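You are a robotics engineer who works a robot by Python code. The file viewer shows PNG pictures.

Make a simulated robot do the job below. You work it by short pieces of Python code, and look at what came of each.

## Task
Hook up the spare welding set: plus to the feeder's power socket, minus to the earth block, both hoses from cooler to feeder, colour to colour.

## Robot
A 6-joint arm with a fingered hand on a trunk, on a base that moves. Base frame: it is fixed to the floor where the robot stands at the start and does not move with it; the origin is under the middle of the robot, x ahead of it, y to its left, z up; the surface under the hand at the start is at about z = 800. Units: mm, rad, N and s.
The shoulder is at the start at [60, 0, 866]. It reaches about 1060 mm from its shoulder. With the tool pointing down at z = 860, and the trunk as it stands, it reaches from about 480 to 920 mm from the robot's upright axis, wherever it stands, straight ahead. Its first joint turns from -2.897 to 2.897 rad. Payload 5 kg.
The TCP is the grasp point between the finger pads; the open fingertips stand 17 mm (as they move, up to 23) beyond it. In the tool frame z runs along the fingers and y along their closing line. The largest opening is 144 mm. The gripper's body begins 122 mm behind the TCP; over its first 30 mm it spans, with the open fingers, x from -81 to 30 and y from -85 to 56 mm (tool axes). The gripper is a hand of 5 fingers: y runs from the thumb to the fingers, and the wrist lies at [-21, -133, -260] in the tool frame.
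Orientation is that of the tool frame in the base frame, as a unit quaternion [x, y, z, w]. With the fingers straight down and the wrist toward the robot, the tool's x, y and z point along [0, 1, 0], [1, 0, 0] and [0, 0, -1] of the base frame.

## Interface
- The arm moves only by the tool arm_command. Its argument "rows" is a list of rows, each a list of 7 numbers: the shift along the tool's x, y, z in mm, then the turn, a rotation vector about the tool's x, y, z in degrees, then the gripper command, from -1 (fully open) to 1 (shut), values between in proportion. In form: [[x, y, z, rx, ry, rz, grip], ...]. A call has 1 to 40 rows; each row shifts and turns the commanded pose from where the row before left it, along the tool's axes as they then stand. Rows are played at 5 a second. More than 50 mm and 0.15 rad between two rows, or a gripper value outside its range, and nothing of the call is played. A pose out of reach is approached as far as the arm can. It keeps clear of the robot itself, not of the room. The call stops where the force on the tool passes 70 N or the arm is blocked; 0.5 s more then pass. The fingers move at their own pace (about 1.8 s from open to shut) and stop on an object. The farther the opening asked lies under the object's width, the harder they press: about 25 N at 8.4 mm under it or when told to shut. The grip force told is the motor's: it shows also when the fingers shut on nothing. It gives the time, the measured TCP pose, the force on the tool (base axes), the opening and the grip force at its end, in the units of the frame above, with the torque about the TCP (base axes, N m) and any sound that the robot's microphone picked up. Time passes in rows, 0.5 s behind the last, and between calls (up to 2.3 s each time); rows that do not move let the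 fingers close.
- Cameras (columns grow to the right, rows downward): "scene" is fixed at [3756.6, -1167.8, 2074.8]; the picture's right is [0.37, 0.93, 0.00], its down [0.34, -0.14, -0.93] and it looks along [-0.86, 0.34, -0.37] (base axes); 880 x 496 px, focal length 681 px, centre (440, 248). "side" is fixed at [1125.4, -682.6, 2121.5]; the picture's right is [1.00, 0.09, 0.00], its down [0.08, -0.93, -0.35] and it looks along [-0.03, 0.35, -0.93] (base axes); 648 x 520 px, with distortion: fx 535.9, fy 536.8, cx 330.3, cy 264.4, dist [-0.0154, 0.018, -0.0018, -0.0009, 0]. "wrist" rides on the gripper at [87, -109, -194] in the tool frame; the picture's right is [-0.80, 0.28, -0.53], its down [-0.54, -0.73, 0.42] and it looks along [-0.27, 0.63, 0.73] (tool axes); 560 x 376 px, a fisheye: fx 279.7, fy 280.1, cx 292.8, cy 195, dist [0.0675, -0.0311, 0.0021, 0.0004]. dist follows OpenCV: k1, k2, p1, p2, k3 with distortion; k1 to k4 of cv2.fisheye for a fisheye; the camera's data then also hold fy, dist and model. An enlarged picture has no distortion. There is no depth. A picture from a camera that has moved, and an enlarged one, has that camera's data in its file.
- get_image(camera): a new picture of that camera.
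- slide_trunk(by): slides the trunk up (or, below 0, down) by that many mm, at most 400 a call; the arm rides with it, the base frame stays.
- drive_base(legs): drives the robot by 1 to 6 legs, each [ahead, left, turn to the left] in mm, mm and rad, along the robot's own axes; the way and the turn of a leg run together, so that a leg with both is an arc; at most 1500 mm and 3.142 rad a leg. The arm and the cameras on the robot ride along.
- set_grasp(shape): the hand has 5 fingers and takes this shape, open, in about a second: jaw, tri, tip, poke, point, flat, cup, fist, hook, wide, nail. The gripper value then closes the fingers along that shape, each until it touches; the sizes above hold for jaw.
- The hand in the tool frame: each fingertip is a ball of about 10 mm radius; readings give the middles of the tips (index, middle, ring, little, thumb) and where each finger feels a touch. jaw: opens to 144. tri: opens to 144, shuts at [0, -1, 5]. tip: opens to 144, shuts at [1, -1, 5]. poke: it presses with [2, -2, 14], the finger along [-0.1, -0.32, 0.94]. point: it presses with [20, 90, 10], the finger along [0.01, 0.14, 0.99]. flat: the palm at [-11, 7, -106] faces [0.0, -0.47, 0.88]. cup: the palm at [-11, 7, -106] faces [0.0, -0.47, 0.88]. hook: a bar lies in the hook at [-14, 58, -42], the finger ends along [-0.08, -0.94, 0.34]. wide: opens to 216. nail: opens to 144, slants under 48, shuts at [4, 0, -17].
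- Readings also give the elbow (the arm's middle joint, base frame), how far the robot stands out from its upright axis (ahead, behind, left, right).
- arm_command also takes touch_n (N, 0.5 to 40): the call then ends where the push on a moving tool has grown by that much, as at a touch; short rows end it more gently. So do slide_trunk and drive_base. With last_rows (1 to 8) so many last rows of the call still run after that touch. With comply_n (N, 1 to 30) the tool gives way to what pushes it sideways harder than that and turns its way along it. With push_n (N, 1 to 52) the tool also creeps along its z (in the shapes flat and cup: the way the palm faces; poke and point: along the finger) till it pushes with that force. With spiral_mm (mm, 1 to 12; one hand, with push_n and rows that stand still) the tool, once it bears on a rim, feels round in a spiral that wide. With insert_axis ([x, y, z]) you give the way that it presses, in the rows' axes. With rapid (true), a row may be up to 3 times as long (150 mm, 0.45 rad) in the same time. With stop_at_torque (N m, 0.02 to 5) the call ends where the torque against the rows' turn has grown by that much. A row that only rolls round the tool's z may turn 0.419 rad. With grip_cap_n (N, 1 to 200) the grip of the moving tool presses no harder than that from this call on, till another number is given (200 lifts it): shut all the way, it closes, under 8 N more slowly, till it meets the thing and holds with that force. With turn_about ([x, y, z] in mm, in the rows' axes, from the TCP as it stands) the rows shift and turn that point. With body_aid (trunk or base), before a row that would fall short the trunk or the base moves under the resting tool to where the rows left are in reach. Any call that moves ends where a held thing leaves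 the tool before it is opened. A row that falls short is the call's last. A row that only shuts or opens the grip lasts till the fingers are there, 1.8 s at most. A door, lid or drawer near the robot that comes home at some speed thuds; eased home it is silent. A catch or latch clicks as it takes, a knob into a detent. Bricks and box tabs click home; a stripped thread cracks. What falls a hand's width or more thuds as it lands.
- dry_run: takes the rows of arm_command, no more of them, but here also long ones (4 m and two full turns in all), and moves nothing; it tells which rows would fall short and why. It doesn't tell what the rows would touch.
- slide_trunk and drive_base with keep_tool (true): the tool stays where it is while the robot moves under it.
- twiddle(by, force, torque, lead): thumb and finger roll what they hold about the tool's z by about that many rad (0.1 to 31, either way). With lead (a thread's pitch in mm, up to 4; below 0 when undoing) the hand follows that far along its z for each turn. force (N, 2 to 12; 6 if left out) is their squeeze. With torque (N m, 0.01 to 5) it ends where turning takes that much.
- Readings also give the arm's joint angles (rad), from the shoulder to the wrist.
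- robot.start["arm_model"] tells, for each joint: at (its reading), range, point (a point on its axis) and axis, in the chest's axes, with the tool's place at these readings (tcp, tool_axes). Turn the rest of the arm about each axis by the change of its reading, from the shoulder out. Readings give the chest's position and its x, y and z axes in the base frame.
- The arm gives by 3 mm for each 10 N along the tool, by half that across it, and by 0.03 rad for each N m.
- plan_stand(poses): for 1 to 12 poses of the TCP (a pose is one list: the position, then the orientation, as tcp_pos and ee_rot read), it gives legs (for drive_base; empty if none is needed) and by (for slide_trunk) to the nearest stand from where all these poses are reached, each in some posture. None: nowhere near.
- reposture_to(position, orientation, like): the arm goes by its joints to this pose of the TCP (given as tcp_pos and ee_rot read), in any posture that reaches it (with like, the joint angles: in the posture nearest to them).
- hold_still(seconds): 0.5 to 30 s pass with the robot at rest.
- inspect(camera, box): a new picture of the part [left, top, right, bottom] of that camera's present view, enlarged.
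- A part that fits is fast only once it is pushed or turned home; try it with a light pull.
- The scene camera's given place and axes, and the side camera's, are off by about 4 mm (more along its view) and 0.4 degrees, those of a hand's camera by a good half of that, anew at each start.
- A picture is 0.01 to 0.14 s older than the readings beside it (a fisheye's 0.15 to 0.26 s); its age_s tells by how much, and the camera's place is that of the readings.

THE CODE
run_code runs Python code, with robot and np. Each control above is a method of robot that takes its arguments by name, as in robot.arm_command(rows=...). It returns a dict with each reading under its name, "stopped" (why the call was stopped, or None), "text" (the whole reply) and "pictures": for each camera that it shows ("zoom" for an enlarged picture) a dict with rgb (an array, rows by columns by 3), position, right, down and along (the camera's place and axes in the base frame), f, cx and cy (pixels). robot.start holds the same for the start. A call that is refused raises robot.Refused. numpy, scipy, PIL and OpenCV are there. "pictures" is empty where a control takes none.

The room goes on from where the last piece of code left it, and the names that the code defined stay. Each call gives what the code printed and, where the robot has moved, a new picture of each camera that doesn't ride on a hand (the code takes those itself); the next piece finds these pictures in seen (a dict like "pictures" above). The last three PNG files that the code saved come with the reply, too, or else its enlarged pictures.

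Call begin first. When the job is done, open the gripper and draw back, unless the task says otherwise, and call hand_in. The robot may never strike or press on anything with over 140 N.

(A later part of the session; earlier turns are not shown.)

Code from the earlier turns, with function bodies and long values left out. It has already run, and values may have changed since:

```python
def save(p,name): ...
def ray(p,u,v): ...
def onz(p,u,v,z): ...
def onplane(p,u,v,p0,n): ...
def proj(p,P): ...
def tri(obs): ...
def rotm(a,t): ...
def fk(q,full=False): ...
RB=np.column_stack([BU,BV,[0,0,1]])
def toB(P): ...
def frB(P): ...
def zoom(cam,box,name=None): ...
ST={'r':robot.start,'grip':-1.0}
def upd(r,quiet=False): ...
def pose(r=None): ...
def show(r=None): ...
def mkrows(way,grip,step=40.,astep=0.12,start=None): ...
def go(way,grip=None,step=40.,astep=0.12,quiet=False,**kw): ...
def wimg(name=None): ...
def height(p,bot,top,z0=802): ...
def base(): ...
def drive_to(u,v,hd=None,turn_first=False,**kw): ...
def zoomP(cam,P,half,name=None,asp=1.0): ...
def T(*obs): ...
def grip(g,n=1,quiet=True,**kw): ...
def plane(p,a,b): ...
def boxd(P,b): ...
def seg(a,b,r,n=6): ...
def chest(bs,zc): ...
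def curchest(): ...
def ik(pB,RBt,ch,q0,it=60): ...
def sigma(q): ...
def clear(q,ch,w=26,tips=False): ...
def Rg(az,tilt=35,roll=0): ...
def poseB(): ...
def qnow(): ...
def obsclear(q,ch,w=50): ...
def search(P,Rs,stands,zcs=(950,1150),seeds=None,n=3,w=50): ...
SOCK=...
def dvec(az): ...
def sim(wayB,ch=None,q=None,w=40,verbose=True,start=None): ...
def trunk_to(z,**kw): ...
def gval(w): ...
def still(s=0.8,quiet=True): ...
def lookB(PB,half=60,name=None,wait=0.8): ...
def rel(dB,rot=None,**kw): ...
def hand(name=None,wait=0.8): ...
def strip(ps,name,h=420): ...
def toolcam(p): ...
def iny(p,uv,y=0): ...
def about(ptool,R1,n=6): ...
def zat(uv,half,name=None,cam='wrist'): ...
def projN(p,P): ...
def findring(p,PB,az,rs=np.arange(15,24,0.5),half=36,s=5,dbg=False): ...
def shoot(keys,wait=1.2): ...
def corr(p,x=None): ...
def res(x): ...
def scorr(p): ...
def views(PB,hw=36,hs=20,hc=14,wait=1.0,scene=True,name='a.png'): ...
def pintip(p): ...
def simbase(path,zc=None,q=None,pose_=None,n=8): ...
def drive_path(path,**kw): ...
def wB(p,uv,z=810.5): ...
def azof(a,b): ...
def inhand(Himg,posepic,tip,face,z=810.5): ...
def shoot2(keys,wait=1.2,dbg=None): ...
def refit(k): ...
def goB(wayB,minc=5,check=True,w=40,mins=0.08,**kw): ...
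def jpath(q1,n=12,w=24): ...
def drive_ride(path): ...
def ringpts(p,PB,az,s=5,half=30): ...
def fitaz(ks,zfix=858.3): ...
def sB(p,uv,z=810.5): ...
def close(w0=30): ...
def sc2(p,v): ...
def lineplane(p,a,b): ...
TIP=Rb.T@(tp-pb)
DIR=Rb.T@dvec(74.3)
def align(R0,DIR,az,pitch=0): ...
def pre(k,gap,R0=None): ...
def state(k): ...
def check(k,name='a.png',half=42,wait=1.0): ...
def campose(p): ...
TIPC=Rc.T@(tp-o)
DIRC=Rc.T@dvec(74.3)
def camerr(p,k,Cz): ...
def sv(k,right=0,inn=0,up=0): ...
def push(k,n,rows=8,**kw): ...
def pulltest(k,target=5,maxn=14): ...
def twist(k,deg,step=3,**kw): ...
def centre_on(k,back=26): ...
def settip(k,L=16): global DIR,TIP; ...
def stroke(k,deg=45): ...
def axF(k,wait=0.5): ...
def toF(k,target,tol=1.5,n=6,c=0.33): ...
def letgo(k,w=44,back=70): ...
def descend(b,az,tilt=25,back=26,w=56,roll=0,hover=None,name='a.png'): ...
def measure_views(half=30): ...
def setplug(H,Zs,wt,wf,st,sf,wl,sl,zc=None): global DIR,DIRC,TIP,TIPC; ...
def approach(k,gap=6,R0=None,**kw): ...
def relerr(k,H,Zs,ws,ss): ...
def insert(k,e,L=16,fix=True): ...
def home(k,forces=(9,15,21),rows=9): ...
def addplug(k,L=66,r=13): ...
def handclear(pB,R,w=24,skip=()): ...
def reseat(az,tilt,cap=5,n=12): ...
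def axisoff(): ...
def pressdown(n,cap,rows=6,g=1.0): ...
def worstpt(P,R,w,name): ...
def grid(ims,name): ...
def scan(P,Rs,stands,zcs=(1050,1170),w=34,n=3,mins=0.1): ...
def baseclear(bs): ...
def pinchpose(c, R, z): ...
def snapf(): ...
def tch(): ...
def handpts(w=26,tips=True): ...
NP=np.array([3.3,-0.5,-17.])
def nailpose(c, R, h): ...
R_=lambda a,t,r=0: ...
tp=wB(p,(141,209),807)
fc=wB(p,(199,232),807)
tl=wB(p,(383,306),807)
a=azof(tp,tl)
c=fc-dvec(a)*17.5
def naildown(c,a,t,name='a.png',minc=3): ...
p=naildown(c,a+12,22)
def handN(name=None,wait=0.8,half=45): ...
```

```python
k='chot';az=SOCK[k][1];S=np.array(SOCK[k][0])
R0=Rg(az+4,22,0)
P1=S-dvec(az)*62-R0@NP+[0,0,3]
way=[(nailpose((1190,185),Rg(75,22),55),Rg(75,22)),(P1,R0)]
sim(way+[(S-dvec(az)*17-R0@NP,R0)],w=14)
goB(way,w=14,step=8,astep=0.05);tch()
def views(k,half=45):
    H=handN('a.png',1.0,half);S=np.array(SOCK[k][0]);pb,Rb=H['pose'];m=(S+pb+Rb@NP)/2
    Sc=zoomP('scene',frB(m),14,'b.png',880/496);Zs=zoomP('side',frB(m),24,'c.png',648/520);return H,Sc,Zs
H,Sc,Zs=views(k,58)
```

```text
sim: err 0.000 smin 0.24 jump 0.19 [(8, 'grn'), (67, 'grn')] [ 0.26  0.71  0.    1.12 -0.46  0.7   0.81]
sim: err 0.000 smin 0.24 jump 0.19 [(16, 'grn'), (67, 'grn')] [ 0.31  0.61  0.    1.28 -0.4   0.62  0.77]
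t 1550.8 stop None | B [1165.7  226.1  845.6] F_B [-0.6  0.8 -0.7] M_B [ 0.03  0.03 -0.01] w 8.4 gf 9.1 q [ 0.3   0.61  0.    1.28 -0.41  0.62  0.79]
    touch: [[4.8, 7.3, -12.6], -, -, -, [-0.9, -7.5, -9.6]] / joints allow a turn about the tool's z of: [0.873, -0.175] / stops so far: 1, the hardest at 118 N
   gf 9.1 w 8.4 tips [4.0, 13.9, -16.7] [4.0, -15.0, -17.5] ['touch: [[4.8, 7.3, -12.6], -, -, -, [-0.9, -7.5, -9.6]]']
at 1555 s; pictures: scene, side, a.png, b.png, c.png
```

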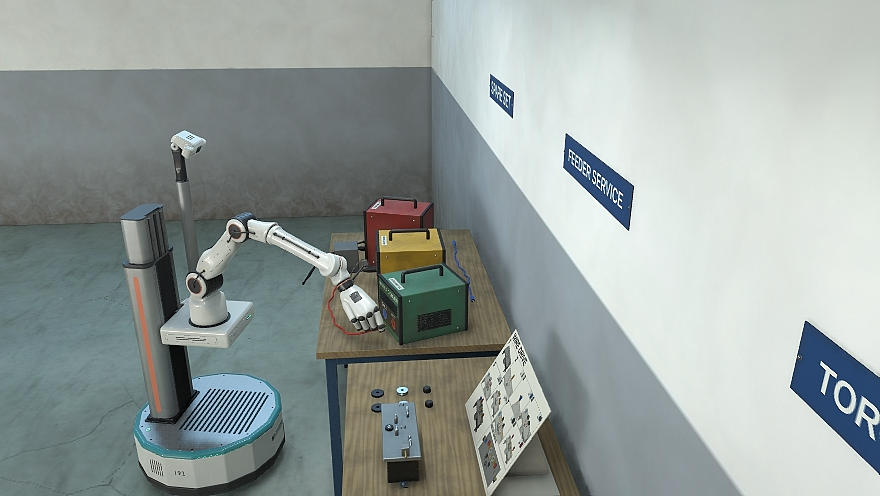

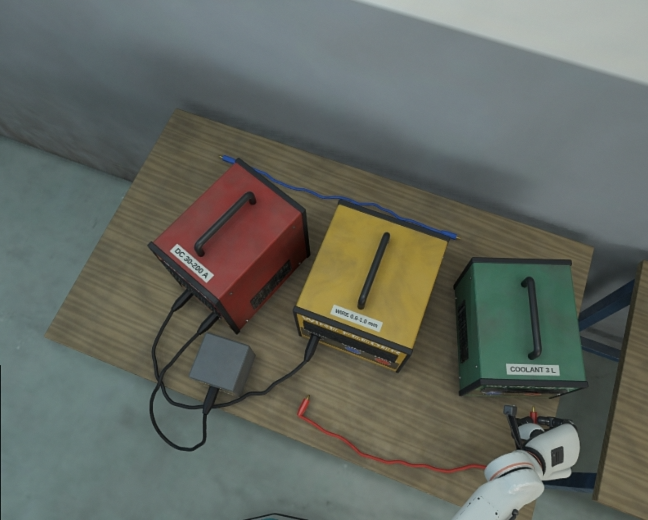

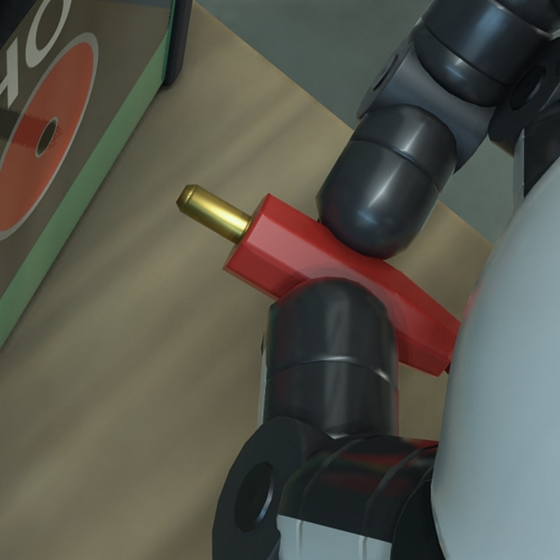

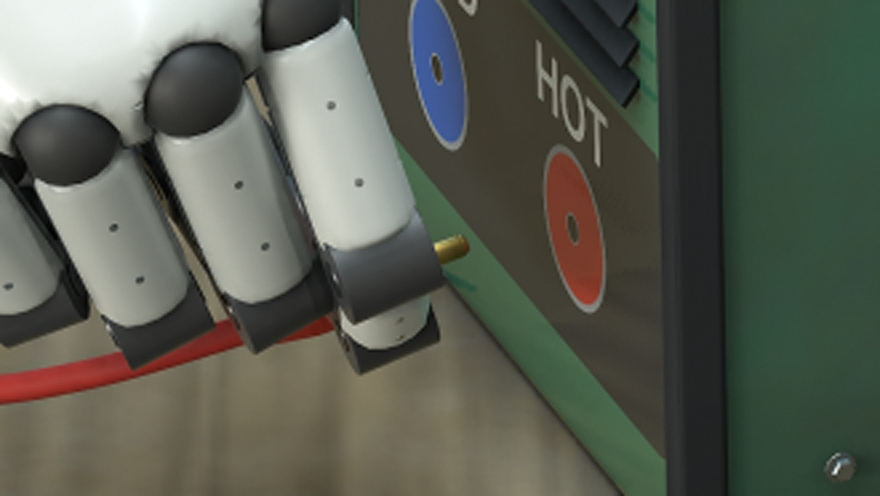

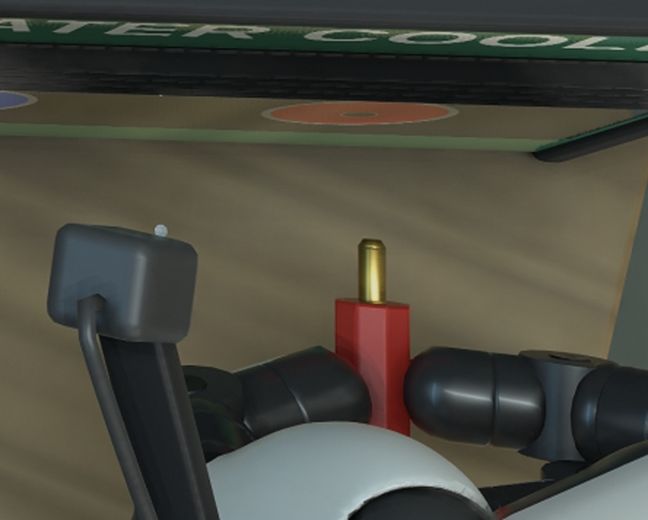

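```python
def tie(p,uv,PB):
    o,d=ray(p,*uv);d=d/np.linalg.norm(d);X=frB(PB);m=X-o;sh=m-d*(m@d);q=dict(p);q['position']=np.array(p['position'])+sh;return q,np.linalg.norm(sh)
def solveplug(k,H,obs):
    """obs: list of (picture, socket px or None, tip px, line (a,b) or None)"""
    global TIP,DIR,TIPC,DIRC
    S=np.array(SOCK[k][0]);az=SOCK[k][1];pb,Rb=H['pose'];cams=[];N=[]
    for p,su,tu,ln in obs:
        q=corr(p) if p is H else p
        if su is not None: q,sh=tie(q,su,S);print('  shift',round(sh,1),end='')
        if p is H: Hq=q
        if tu is not None: cams.append((q,*tu))
        if ln is not None: N.append(lineplane(q,*ln))
    X,e=tri(cams);tp=toB(X);w,V=np.linalg.eigh(np.array(N).T@np.array(N));d=V[:,0]*np.sign(V[:,0]@dvec(az))
    TIP=Rb.T@(tp-pb);DIR=Rb.T@d;o,Rc=campose(Hq);TIPC=Rc.T@(tp-o);DIRC=Rc.T@d;er=tp-S
    er=np.array([er@dvec(az-90),er@dvec(az),er[2]])
    print('\n tip right/in/up',er.round(1),'res',e,'yaw',round(azof(d,0*d)-az,1),'pitch',np.degrees(np.arcsin(d[2])).round(1),'lineres',np.degrees(np.array(N)@d).round(1))
    print(' TIP',TIP.round(1),'DIR',DIR.round(3),'t',np.degrees(np.arctan2(DIR[2],DIR[0])).round(1));return er
er=solveplug(k,H,[(H,(47,137),(184,196),((184,196),(452,352))),(Sc,(573,229),(467,244),((437,254),(467,244))),(Zs,(359,114),(371,241),((371,241),(373,430)))])
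```

```text
shift 2.0  shift 2.2  shift 8.8
 tip right/in/up [ -0.7 -26.8   1.6] res [0.4, 0.4, 0.1] yaw -2.5 pitch 8.5 lineres [ 0.1 -0.  -0.1]
 TIP [34.6  3.5 -1.8] DIR [0.966 0.108 0.234] t 13.6
at 1555 s; pictures: none, as the robot has not moved
```

```python
def pre2(k,gap,pitch=0,yaw=0,R0=None):
    R1=align(poseB()[1] if R0 is None else R0,DIR,SOCK[k][1]+yaw,pitch);return np.array(SOCK[k][0])-dvec(SOCK[k][1])*gap-R1@TIP,R1
for pt in (0,3,6):
    P,R=pre2(k,-13,pt);print(pt,worstpt(P,R,14,'grn'),handclear(P,R,14))
    H_=handpts(14,True);Wp=H_[:,:3]@R.T+P;al=(Wp-S)@dvec(az)+H_[:,3];i=np.argsort(-al)[:7];print([(H_[j].round().tolist(),round(al[j],1),round(Wp[j,2])) for j in i])
```

```text
0 [([8.0, 65.0, -66.0, 14.0], 9.1), ([4.0, 37.0, -29.0, 12.0], 9.2)] [(9, 'grn'), (48, 'grnH'), (67, 'bench')]
[([87.0, -109.0, -194.0, 22.0], np.float64(28.4), 1058), ([87.0, -120.0, -210.0, 12.0], np.float64(13.5), 1074), ([8.0, 65.0, -66.0, 14.0], np.float64(-7.1), 914), ([4.0, 37.0, -29.0, 12.0], np.float64(-7.3), 877), ([6.0, 51.0, -48.0, 12.0], np.float64(-8.2), 896), ([13.0, 50.0, -87.0, 14.0], np.float64(-8.9), 936), ([8.0, 65.0, -66.0, 12.0], np.float64(-9.1), 914)]
3 [([4.0, 37.0, -29.0, 12.0], 10.1), ([8.0, 65.0, -66.0, 14.0], 11.9)] [(10, 'grn'), (55, 'grnH'), (65, 'bench')]
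[([87.0, -109.0, -194.0, 22.0], np.float64(18.0), 1058), ([87.0, -120.0, -210.0, 12.0], np.float64(2.2), 1073), ([4.0, 37.0, -29.0, 12.0], np.float64(-8.3), 876), ([3.0, 17.0, -16.0, 10.0], np.float64(-9.7), 863), ([8.0, 65.0, -66.0, 14.0], np.float64(-10.0), 912), ([6.0, 51.0, -48.0, 12.0], np.float64(-10.1), 894), ([3.0, -17.0, -18.0, 12.0], np.float64(-11.9), 865)]
6 [([4.0, 37.0, -29.0, 12.0], 11.0), ([6.0, 51.0, -48.0, 12.0], 13.8)] [(11, 'grn'), (63, 'bench'), (64, 'grnH')]
[([87.0, -109.0, -194.0, 22.0], np.float64(7.6), 1056), ([87.0, -120.0, -210.0, 12.0], np.float64(-9.0), 1071), ([4.0, 37.0, -29.0, 12.0], np.float64(-9.1), 874), ([3.0, 17.0, -16.0, 10.0], np.float64(-9.9), 861), ([6.0, 51.0, -48.0, 12.0], np.float64(-11.9), 892), ([3.0, -17.0, -18.0, 12.0], np.float64(-12.2), 863), ([8.0, 65.0, -66.0, 14.0], np.float64(-12.8), 910)]
at 1555 s; pictures: none, as the robot has not moved
```

```python
P,R=pre2(k,22,2);P2,_=pre2(k,9,2)
goB([(P,R),(P2,R)],w=14,step=4,astep=0.03);tch()
H,Sc,Zs=views(k,45)
```

```text
sim: err 0.000 smin 0.25 jump 0.09 [(27, 'grn'), (81, 'grn')] [ 0.27  0.69  0.    1.11 -0.51  0.81  0.69]
t 1557.2 stop None | B [1163.9  242.7  847. ] F_B [0.4 0.4 0.1] M_B [ 0.01  0.   -0.02] w 7.8 gf 8.8 q [ 0.27  0.7   0.    1.1  -0.5   0.81  0.68]
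    touch: [[2.3, 7.0, -10.7], -, -, -, [0.1, -6.4, -9.0]] / joints allow a turn about the tool's z of: [0.698, -1.571] / stops so far: 1, the hardest at 118 N
   gf 8.8 w 7.8 tips [4.7, 13.8, -16.6] [4.0, -15.0, -17.5] ['touch: [[2.3, 7.0, -10.7], -, -, -, [0.1, -6.4, -9.0]]']
at 1558 s; pictures: scene, side, a.png, b.png, c.png
```

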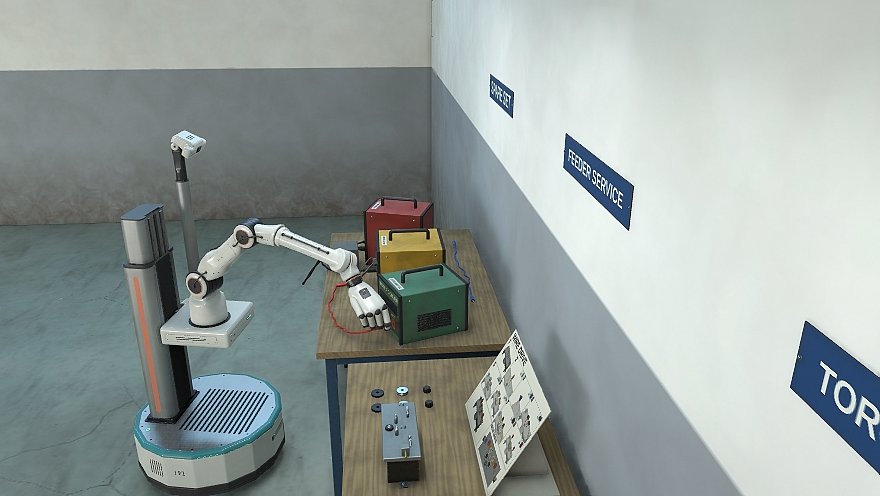

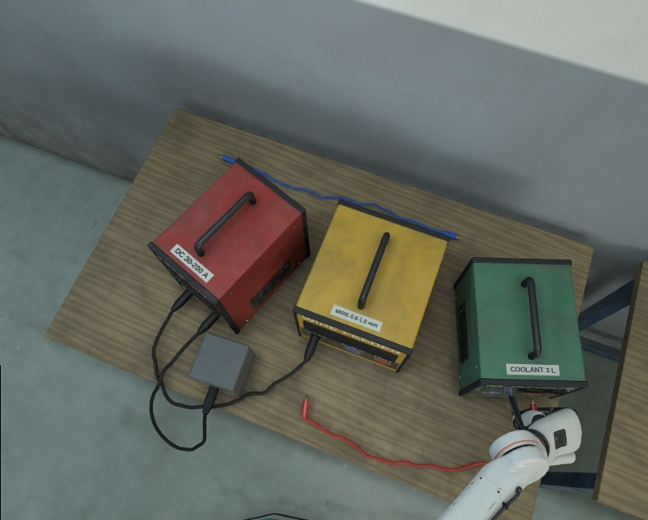

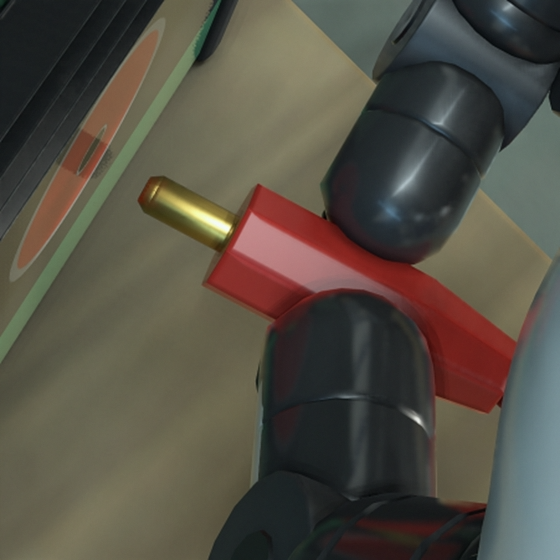

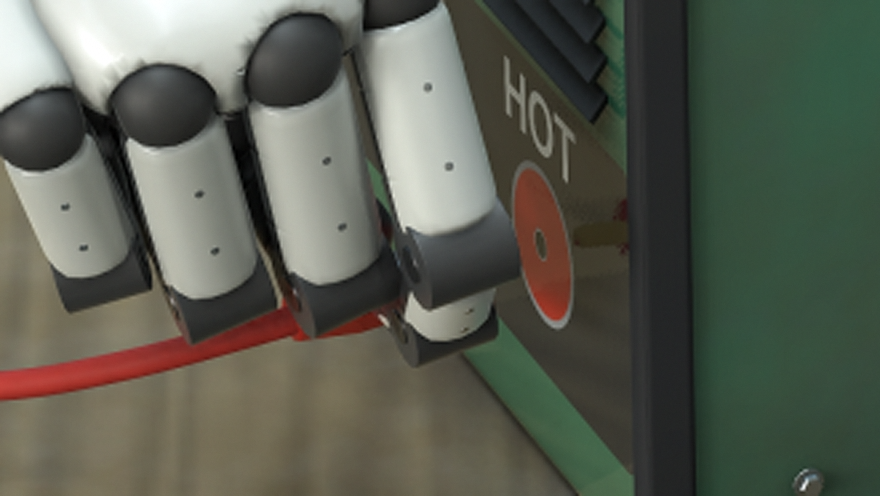

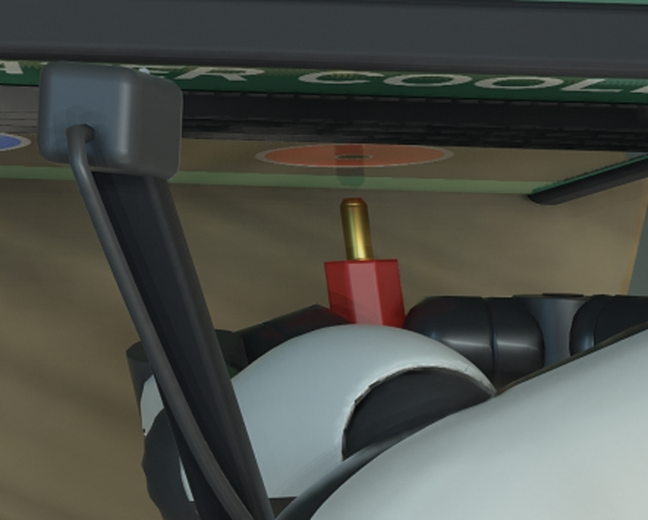

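```python
def wcheck(k,H,su,tu,tail=None):
    S=np.array(SOCK[k][0]);az=SOCK[k][1]
    q,sh=tie(corr(H),su,S);o,Rc=campose(q);t=o+Rc@TIPC;d=Rc@DIRC
    print('pred tip px',projN(q,frB(t)).round(),'pred tail px',projN(q,frB(t-d*55)).round(),'shift',round(sh,1))
    oo,dd=ray(q,*tu);dd=RB.T@dd;dd/=np.linalg.norm(dd);t2=o+dd*np.linalg.norm(TIPC)
    for nm,x in (('pred',t),('seen',t2)):
        e=x-S;print('  ',nm,np.round([e@dvec(az-90),e@dvec(az),e[2]],1))
    print('   yaw',round(azof(d,0*d)-az,1),'pitch',np.degrees(np.arcsin(d[2])).round(1))
    e=t2-S;return np.array([e@dvec(az-90),e@dvec(az),e[2]])
e=wcheck(k,H,(92,151),(146,190))
keep=(TIP.copy(),DIR.copy(),TIPC.copy(),DIRC.copy())
er=solveplug(k,H,[(H,(92,151),(146,190),((146,190),(506,386))),(Zs,(353,157),(353,200),((353,200),(367,325))),(Sc,(541,244),None,None)])
TIP,DIR,TIPC,DIRC=keep
```

```text
pred tip px [150. 182.] pred tail px [500. 385.] shift 2.7
   pred [ 0.4 -8.8 -0.3]
   seen [-0.6 -8.9 -0.9]
   yaw 0.4 pitch 2.0
  shift 2.7  shift 8.7  shift 2.4
 tip right/in/up [-0.6 -8.9 -1. ] res [0.0, 0.0] yaw -0.4 pitch -2.5 lineres [-0.  0.]
 TIP [34.7  1.5 -1. ] DIR [0.943 0.119 0.309] t 18.1
at 1558 s; pictures: none, as the robot has not moved
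```

```python
rel(sv(k,0.6,5.5,0.9),step=2,quiet=True)
H=handN('a.png',1.0,36);Zs=zoomP('side',frB(S),14,'b.png',648/520);tch()
```

```text
gf 9.1 w 7.8 tips [4.7, 13.8, -16.6] [4.0, -15.0, -17.5] ['touch: [[4.8, 7.2, -11.5], -, -, -, [-0.5, -5.9, -9.8]]']
at 1560 s; pictures: scene, side, a.png, b.png
```

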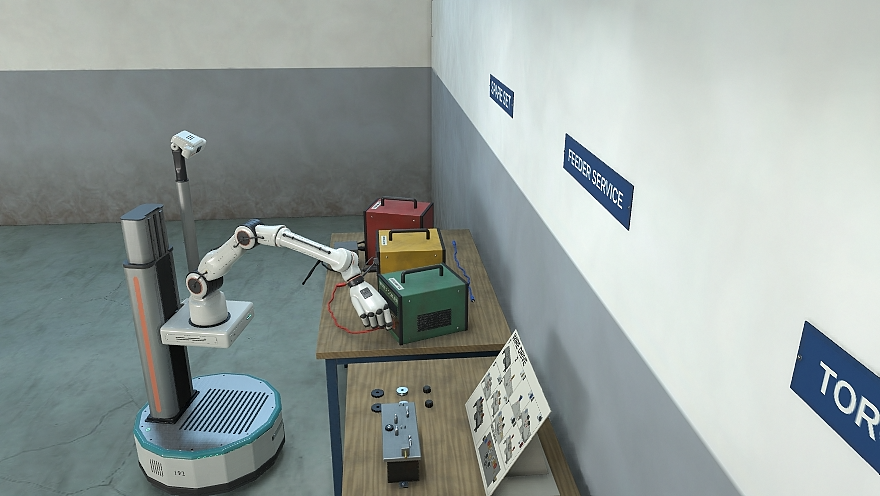

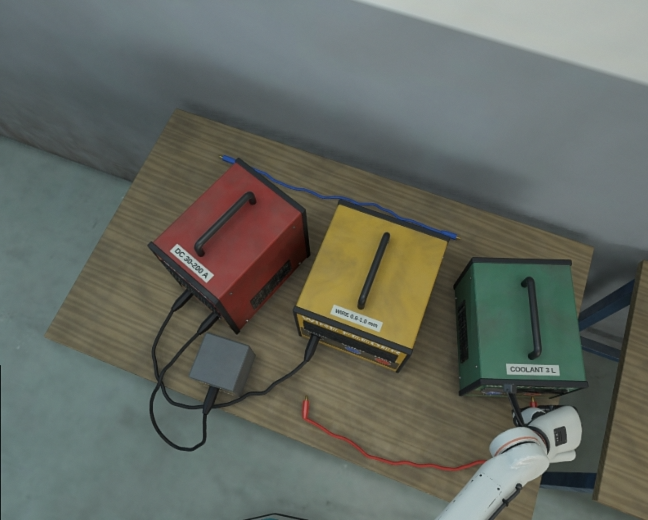

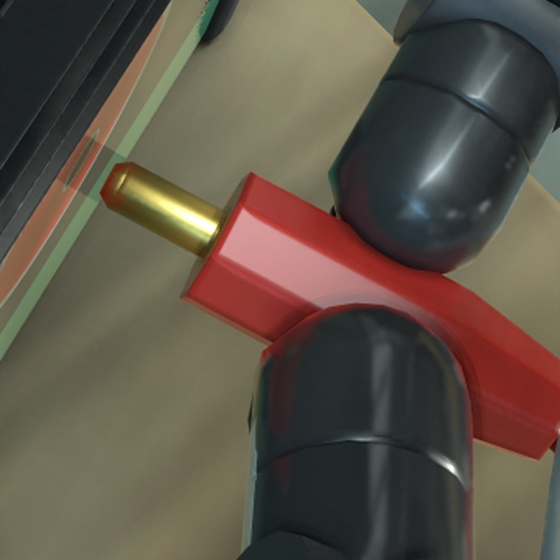

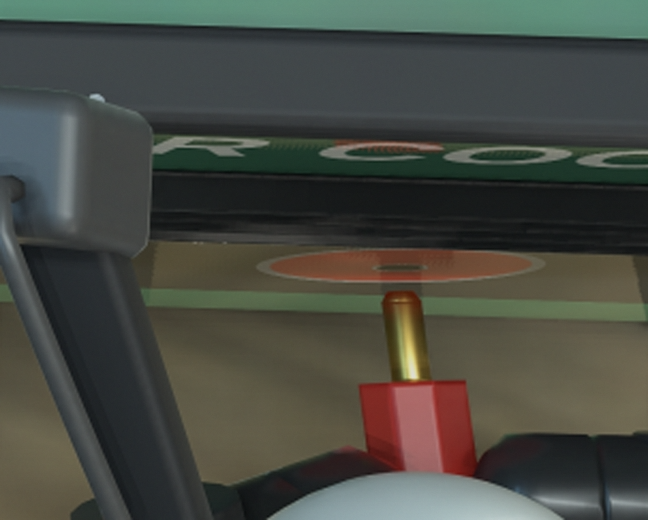

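```python
e=wcheck(k,H,(82,160),(110,179))
pb,Rb=poseB();TIP=Rb.T@(S+sv(k,*e)-pb)
r=rel(sv(k,-e[0],-e[1]+7,-e[2]*0.7),step=1.0,touch_n=3.5);state(k);tch()
H=handN('a.png',0.8,36);Zs=zoomP('side',frB(S),14,'b.png',648/520)
```

```text
pred tip px [115. 169.] pred tail px [553. 423.] shift 3.1
   pred [ 0.7 -3.6  0.5]
   seen [-0.3 -3.7 -0.1]
   yaw 0.3 pitch 2.0
t 1563.1 stop stopped in row 11: the force on the tool changed by as much as was asked; the commanded pose now lies on the row's line, as far along as the tool got | B [1160.   255.7  846.7] F_B [ 0.9 -2.5 -0.3] M_B [ 0.01  0.04 -0.04] w 7.4 gf 19.9 q [ 0.26  0.73  0.    1.04 -0.51  0.84  0.68]
    touch: [[-0.4, 7.1, -10.0], -, -, -, [-0.7, -6.8, -9.3]] / joints allow a turn about the tool's z of: [0.524, -1.396] / stops so far: 1, the hardest at 118 N / stopped in row 11: the force on the tool changed by as much as was asked; the commanded pose now lies on the row's line, as far along as the tool got
   tip right/in/up [-0.6  4.9 -0.8] F [ 0.  -2.7 -0.3]
   gf 19.9 w 7.4 tips [3.4, 14.1, -15.2] [4.0, -15.0, -17.5] ['touch: [[-0.4, 7.1, -10.0], -, -, -, [-0.7, -6.8, -9.3]]']
at 1564 s; pictures: scene, side, a.png, b.png
```

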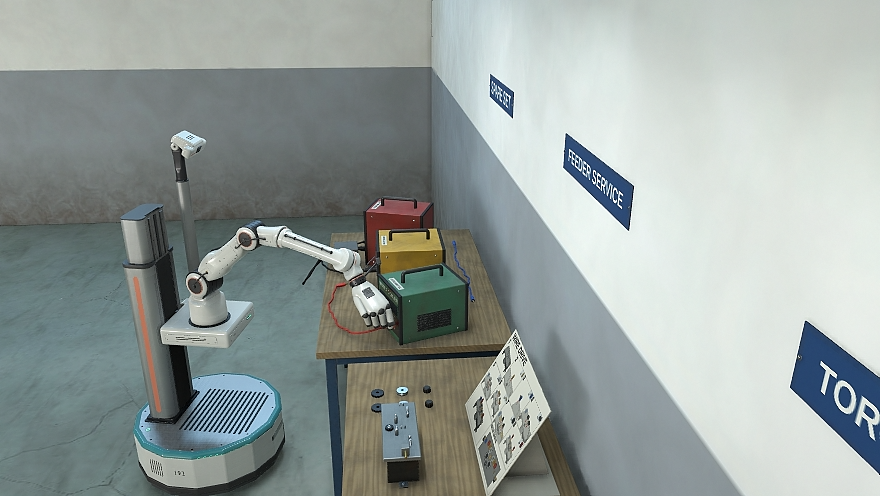

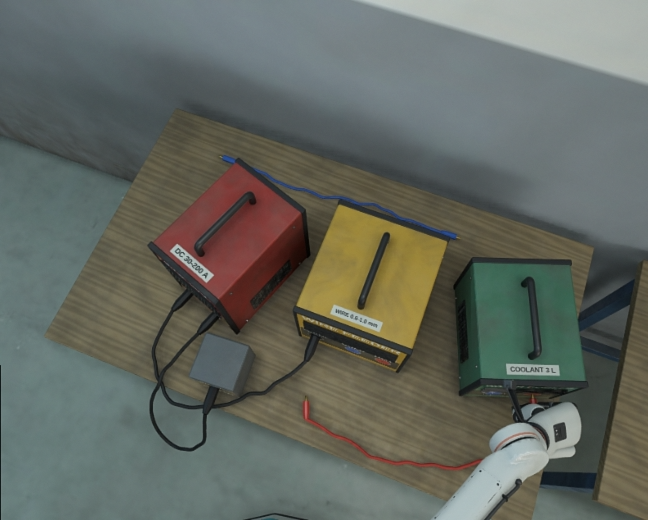

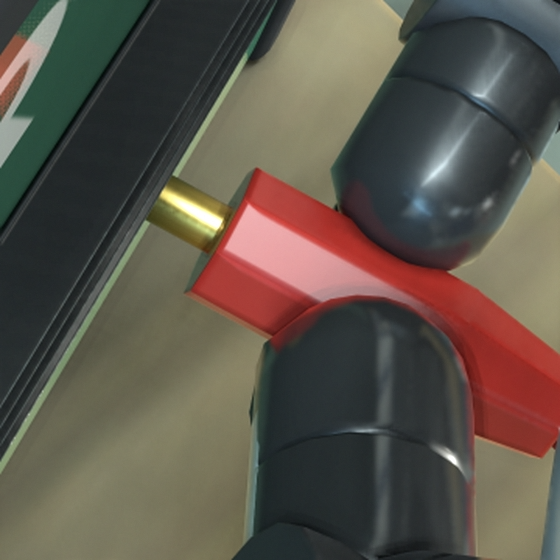

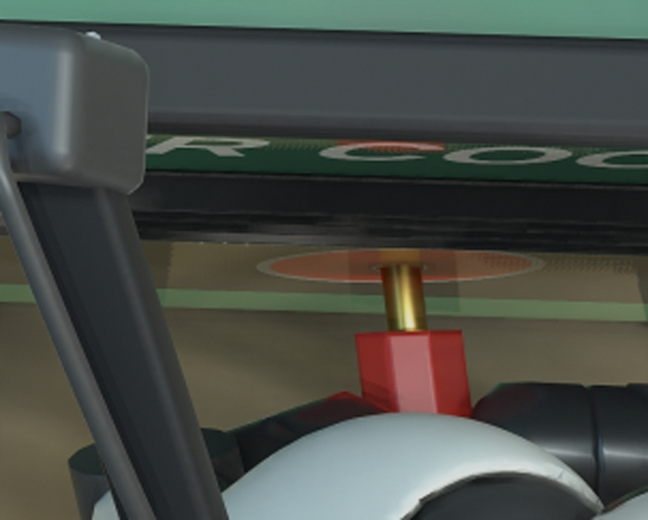

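```python
ok=home(k,(6,9,13),rows=9);tch();print(ok)
H=handN('a.png',0.6,36);Zs=zoomP('side',frB(S),14,'b.png',648/520)
```

```text
t 1566.0 stop None | B [1160.8  256.   847.6] F_B [ 1.6 -7.1  0.2] M_B [ 0.06  0.05 -0.03] w 7.0 gf 20.0 q [ 0.26  0.74  0.    1.03 -0.51  0.84  0.68]
    mean force: [0.16, -4.73, -0.04] / touch: [[0.0, 7.0, -10.1], -, -, -, [-1.2, -7.0, -8.8]] / joints allow a turn about the tool's z of: [0.524, -1.396] / stops so far: 1, the hardest at 118 N
   tip right/in/up [0.3 5.  0. ] F [-0.8 -7.3  0.2]
t 1567.9 stop None | B [1159.6  258.4  846.9] F_B [ 2.2 -7.4  1. ] M_B [ 0.08  0.02 -0.04] w 6.9 gf 20.1 q [ 0.26  0.74  0.    1.02 -0.52  0.85  0.68]
    mean force: [0.56, -6.61, 0.19] / touch: [[2.6, 6.8, -10.2], -, -, -, [-1.4, -5.4, -10.2]] / joints allow a turn about the tool's z of: [0.524, -1.396] / stops so far: 1, the hardest at 118 N
   tip right/in/up [-0.   7.6 -0.7] F [-0.4 -7.7  1. ]
t 1569.9 stop None | B [1160.   259.   846.5] F_B [  2.6 -13.1   1. ] M_B [ 0.15  0.05 -0.06] w 7.0 gf 19.6 q [ 0.25  0.75  0.    1.01 -0.52  0.85  0.68]
    mean force: [-0.78, -12.72, 1.15] / touch: [[2.6, 6.3, -11.5], -, -, -, [-1.2, -7.3, -9.5]] / joints allow a turn about the tool's z of: [0.524, -1.396] / stops so far: 1, the hardest at 118 N
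   tip right/in/up [ 0.7  8.1 -1. ] F [ -1.9 -13.2   1. ]
   gf 19.6 w 7.0 tips [5.6, 13.3, -16.2] [2.9, -14.7, -18.0] ['touch: [[2.6, 6.3, -11.5], -, -, -, [-1.2, -7.3, -9.5]]']
False
at 1571 s; pictures: scene, side, a.png, b.png
```

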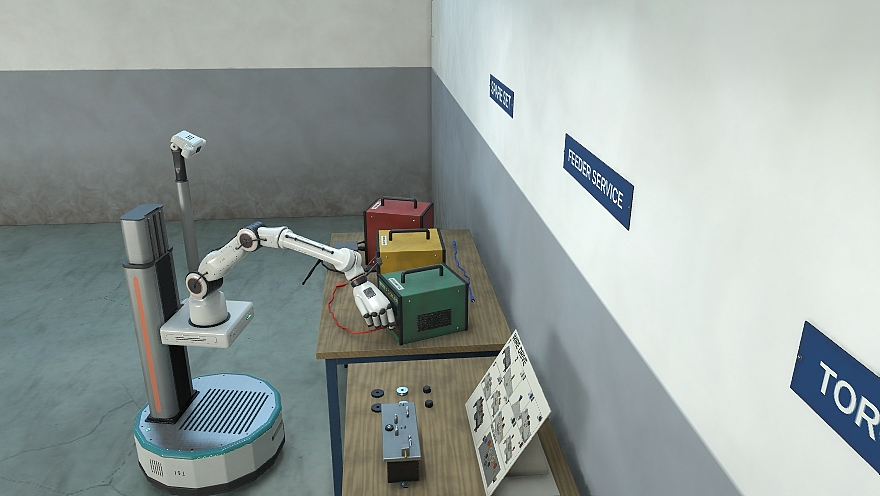

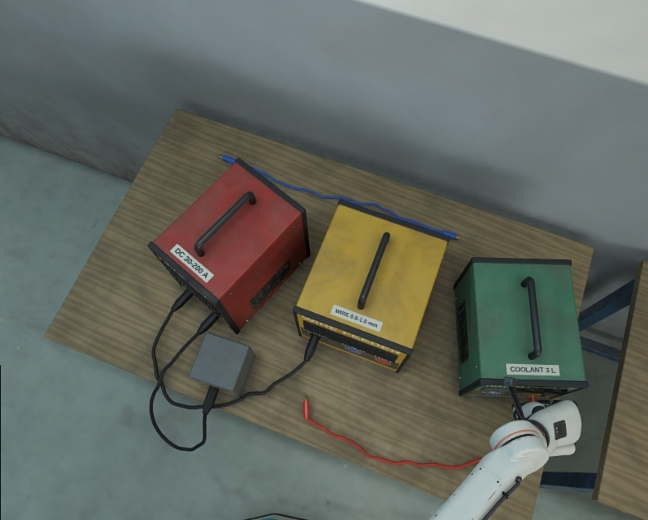

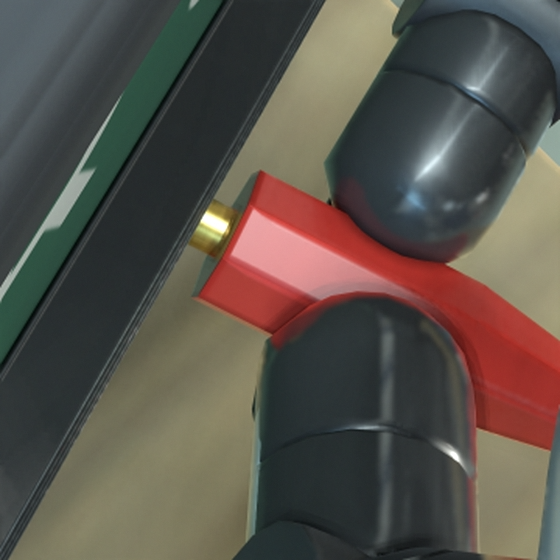

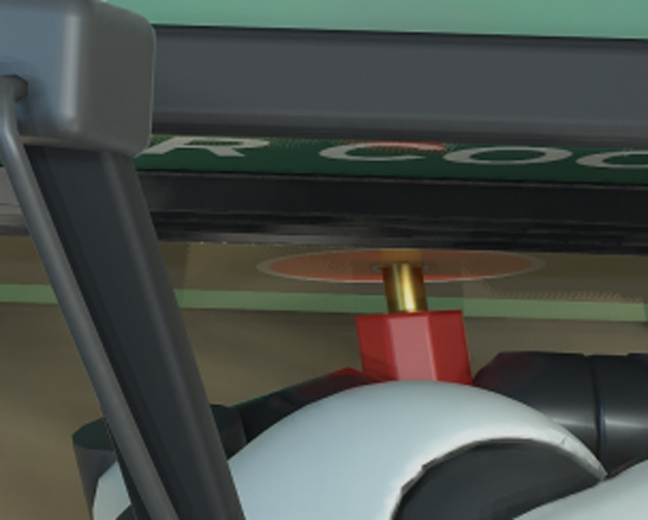

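```python
grip(1,2,grip_cap_n=200);tch()
ok=home(k,(17,21),rows=7);tch();print(ok)
H=handN('a.png',0.6,36);Zs=zoomP('side',frB(S),14,'b.png',648/520)
```

```text
gf 24.4 w 6.9 tips [5.6, 13.3, -16.2] [2.9, -14.7, -18.0] ['touch: [[1.4, 6.0, -11.0], -, -, -, [0.3, -7.3, -9.7]]']
t 1572.7 stop None | B [1160.   259.8  846.4] F_B [  3.7 -17.3   0.9] M_B [0.24 0.05 0.03] w 6.9 gf 25.8 q [ 0.25  0.75  0.    1.01 -0.52  0.86  0.68]
    mean force: [-1.16, -16.22, 1.32] / touch: [[2.5, 6.0, -10.2], -, -, -, [-0.5, -7.4, -10.7]] / joints allow a turn about the tool's z of: [0.524, -1.396] / stops so far: 1, the hardest at 118 N
   tip right/in/up [ 1.   8.8 -1.1] F [ -2.2 -17.5   0.9]
t 1574.5 stop None | B [1159.6  264.8  846.7] F_B [  2.2 -18.9   1.4] M_B [ 0.23  0.07 -0.09] w 6.5 gf 25.3 q [ 0.25  0.76  0.    0.99 -0.52  0.87  0.68]
    mean force: [-1.58, -17.19, 1.52] / touch: [[1.3, 5.7, -10.4], -, -, -, [-4.2, -6.7, -11.9]] / joints allow a turn about the tool's z of: [0.524, -1.396] / stops so far: 1, the hardest at 118 N
   tip right/in/up [ 2.4 13.7 -0.8] F [ -4.2 -18.6   1.4]
   gf 25.3 w 6.5 tips [4.7, 13.3, -16.7] [-0.6, -14.6, -17.5] ['touch: [[1.3, 5.7, -10.4], -, -, -, [-4.2, -6.7, -11.9]]']
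False
at 1575 s; pictures: scene, side, a.png, b.png
```

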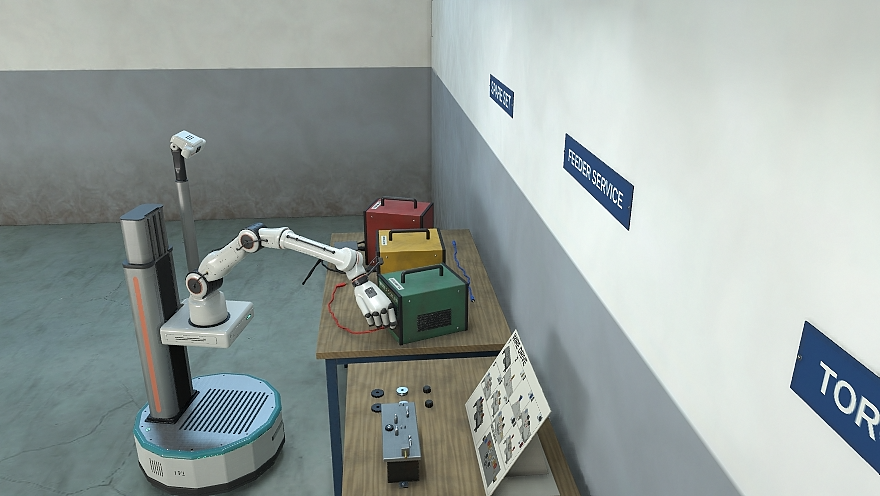

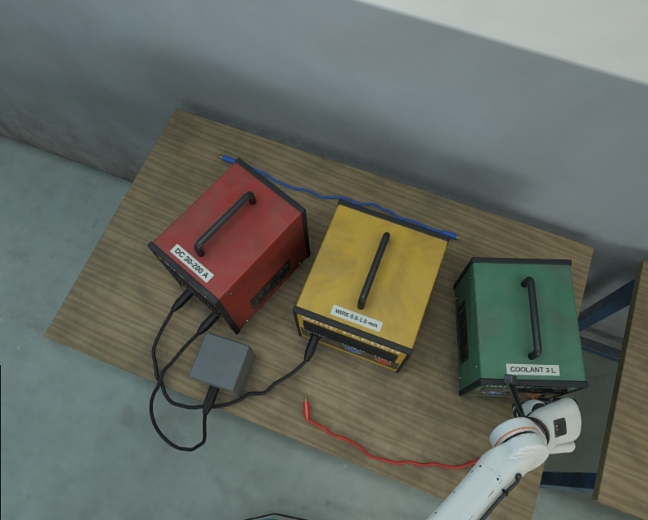

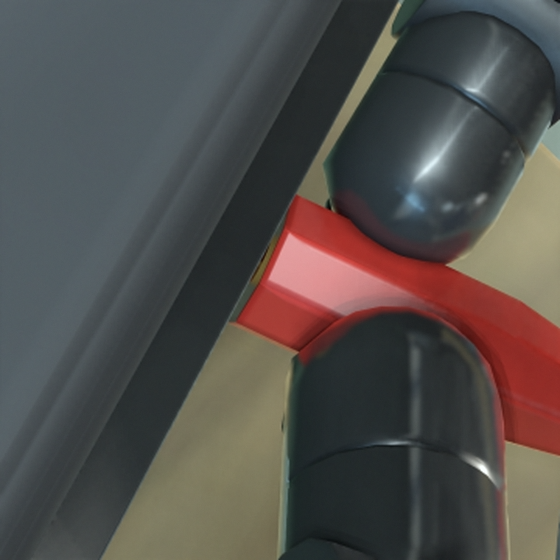

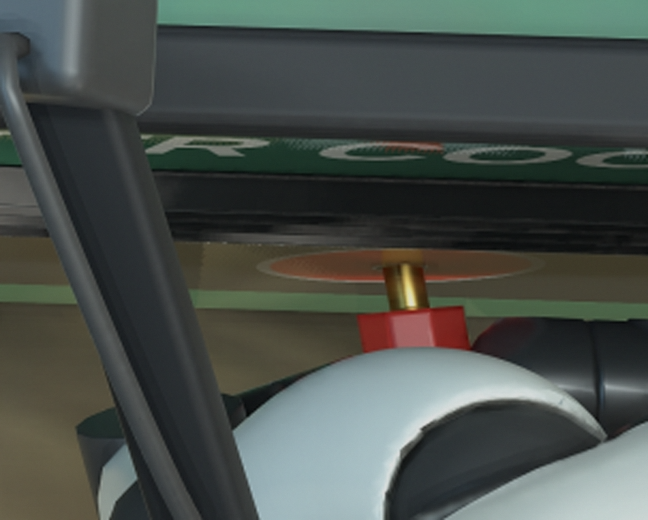

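```python
toF(k,0,tol=1.0);state(k)
Z1=zoomP('side',frB(S),14,'a.png',648/520)
toF(k,2.2,tol=0.8,n=4);state(k)
Z2=zoomP('side',frB(S),14,'b.png',648/520)
toF(k,-4,tol=1.0,n=4);toF(k,0,tol=1.0,n=3);state(k);tch()
H=handN('c.png',0.6,36)
```

```text
toF 0 [(-19.5, 13.7), (-11.7, 13.4), (-2.5, 12.2), (-0.4, 12.1)]
   tip right/in/up [-0.2 12.1  0.6] F [ 1.  -0.3  2.4]
  toF 2.2 [(0.0, 12.2), (3.2, 11.9), (3.3, 11.9), (0.9, 11.9)]
   tip right/in/up [-0.4 11.9  0.6] F [1.2 3.6 2.9]
  toF -4 [(2.9, 11.9), (-2.4, 12.1), (-2.9, 12.3), (-2.6, 12.3)]
  toF 0 [(-4.0, 12.5), (-1.3, 12.4), (-1.0, 12.4)]
   tip right/in/up [ 0.4 12.4  0.1] F [ 2.9 -0.6  1.6]
   gf 25.0 w 6.4 tips [4.1, 13.1, -17.0] [-0.2, -14.0, -17.4] ['touch: [[0.5, 7.0, -10.3], -, -, -, [-4.0, -6.0, -12.0]]']
at 1589 s; pictures: scene, side, a.png, b.png, c.png
```

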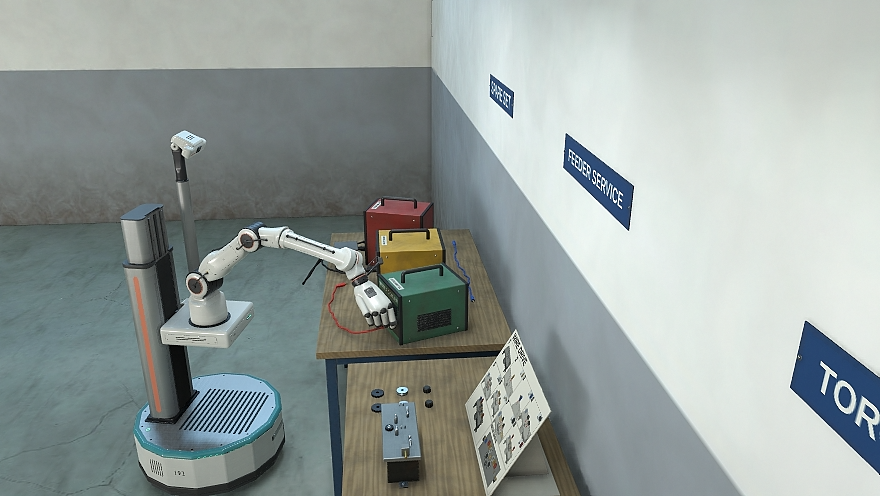

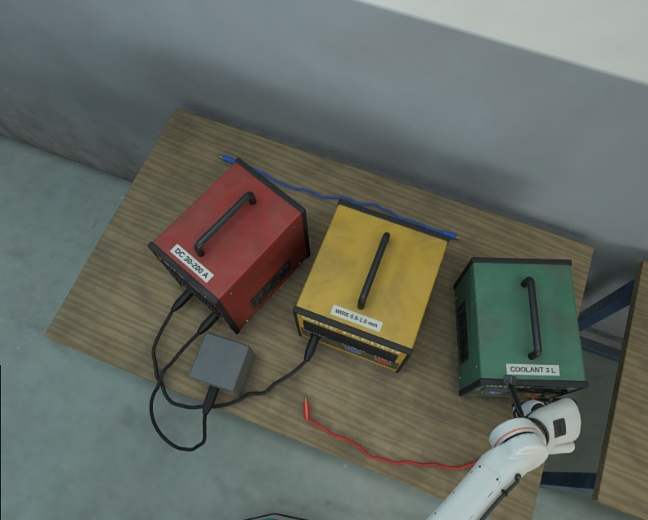

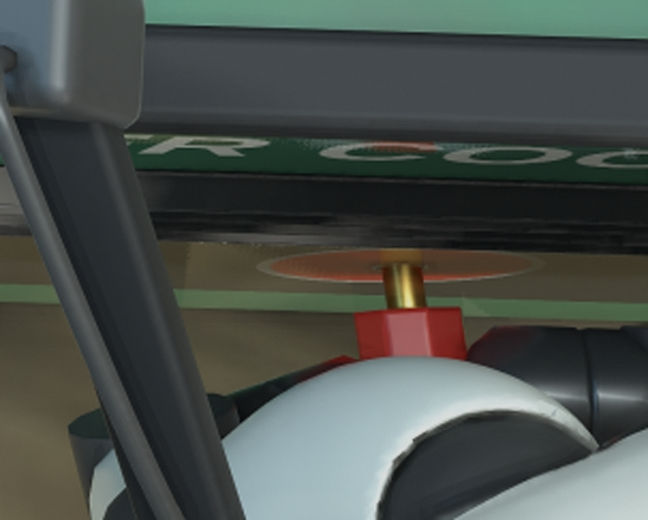

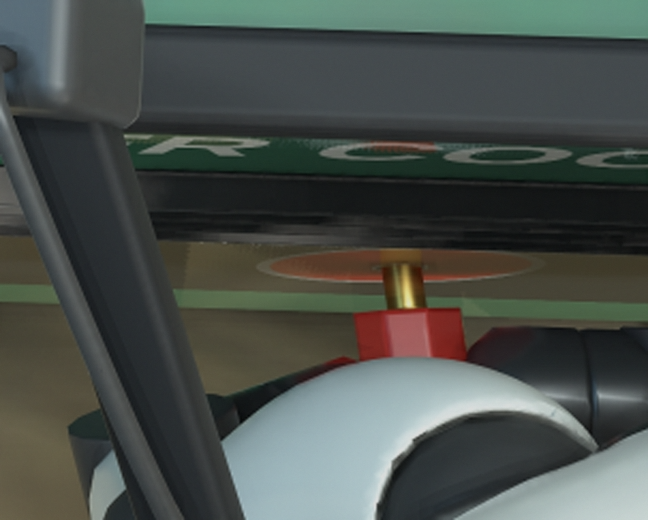

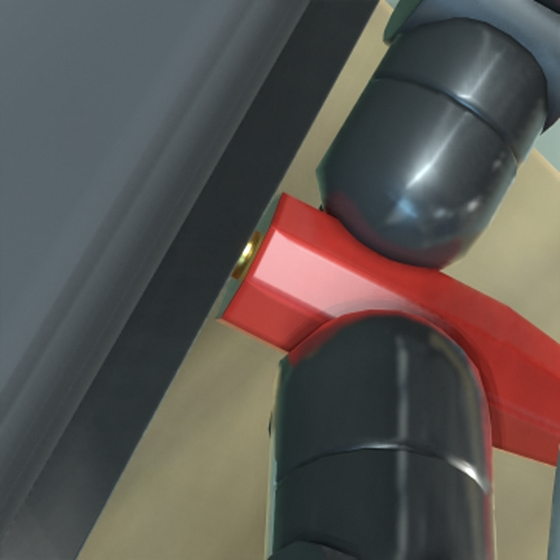

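```python
grip(1,2,grip_cap_n=3)
grip(gval(26),3,grip_cap_n=200)
rel(sv(k,0,-20,0),step=4,quiet=True,touch_n=3)
H=handN('a.png',0.8,45);Zs=zoomP('side',frB(S-dvec(az)*10),14,'b.png',648/520)
pb,Rb=H['pose'];d=pb+Rb@NP-S;print('pinch right/in/up',np.round([d@dvec(az-90),d@dvec(az),d[2]],1));tch()
```

```text
pinch right/in/up [  1.7 -43.2   6.8]
   gf 0.0 w 26.0 tips [4.2, 23.1, -15.8] [1.8, -25.0, -17.8] []
at 1595 s; pictures: scene, side, a.png, b.png
```

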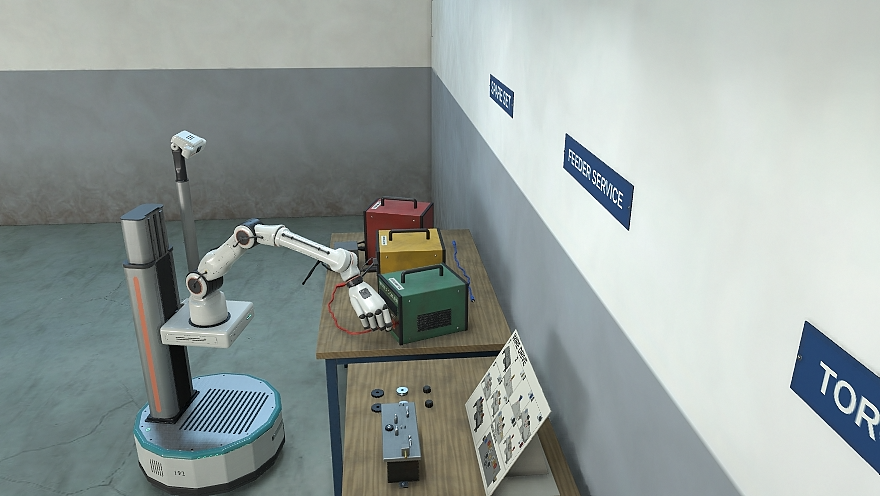

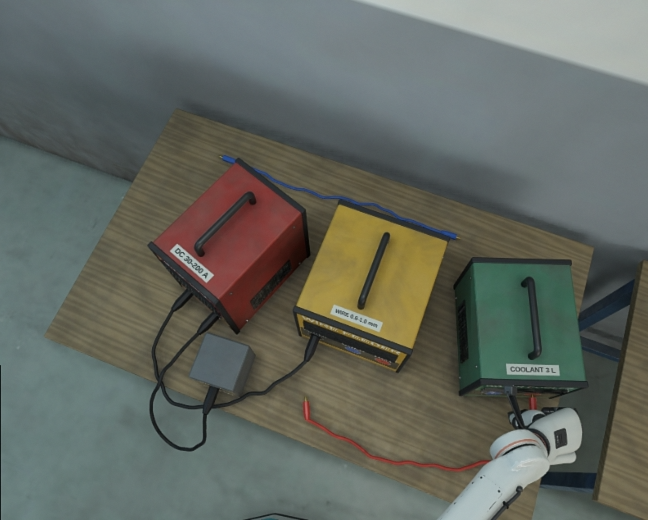

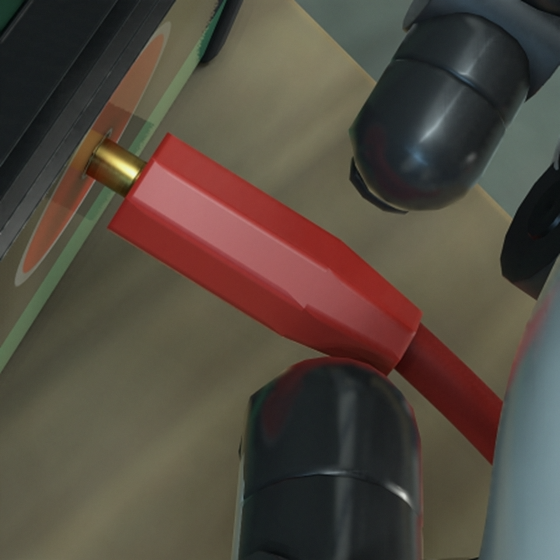

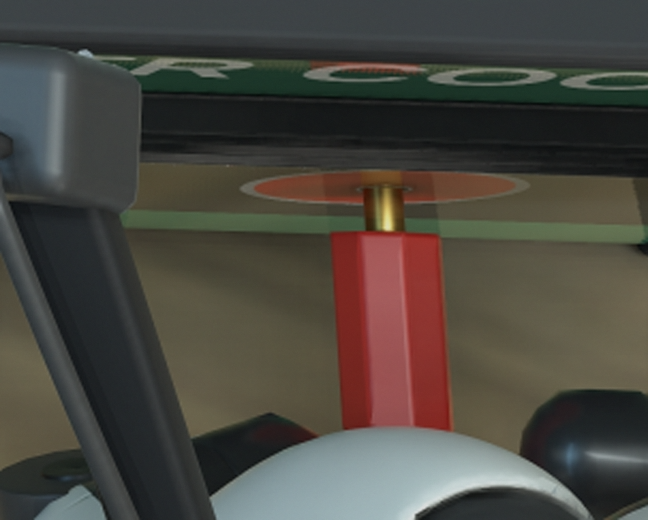

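```python
def pinchat(k,back,R,up=0,right=0):
    return np.array(SOCK[k][0])+sv(k,right,-back,up)-R@NP
def pinchstate(k):
    pb,Rb=poseB();az=SOCK[k][1];d=pb+Rb@NP-np.array(SOCK[k][0]);o=np.array([d@dvec(az-90),d@dvec(az),d[2]]);print('   pinch right/in/up',o.round(1));return o
R1=Rg(az,20,0)
goB([(pinchat(k,37,R1,-0.3),R1)],w=26,step=2,astep=0.03,touch_n=3,quiet=True);pinchstate(k)
grip(1,6,grip_cap_n=4);tch();state(k)
H=handN('a.png',0.6,45);pinchstate(k)
```

```text
pinch right/in/up [  0.2 -36.3  -1.5]
   gf 4.0 w 11.8 tips [5.1, 14.4, -15.4] [3.3, -19.2, -17.7] ['touch: [[6.4, 7.2, -17.5], -, -, -, [4.1, -9.1, -17.2]]']
   tip right/in/up [ 1.6 -1.4 -5.3] F [ 0.3 -0.2 -0.6]
   pinch right/in/up [  0.1 -36.5  -1.4]
at 1599 s; pictures: scene, side, a.png
```

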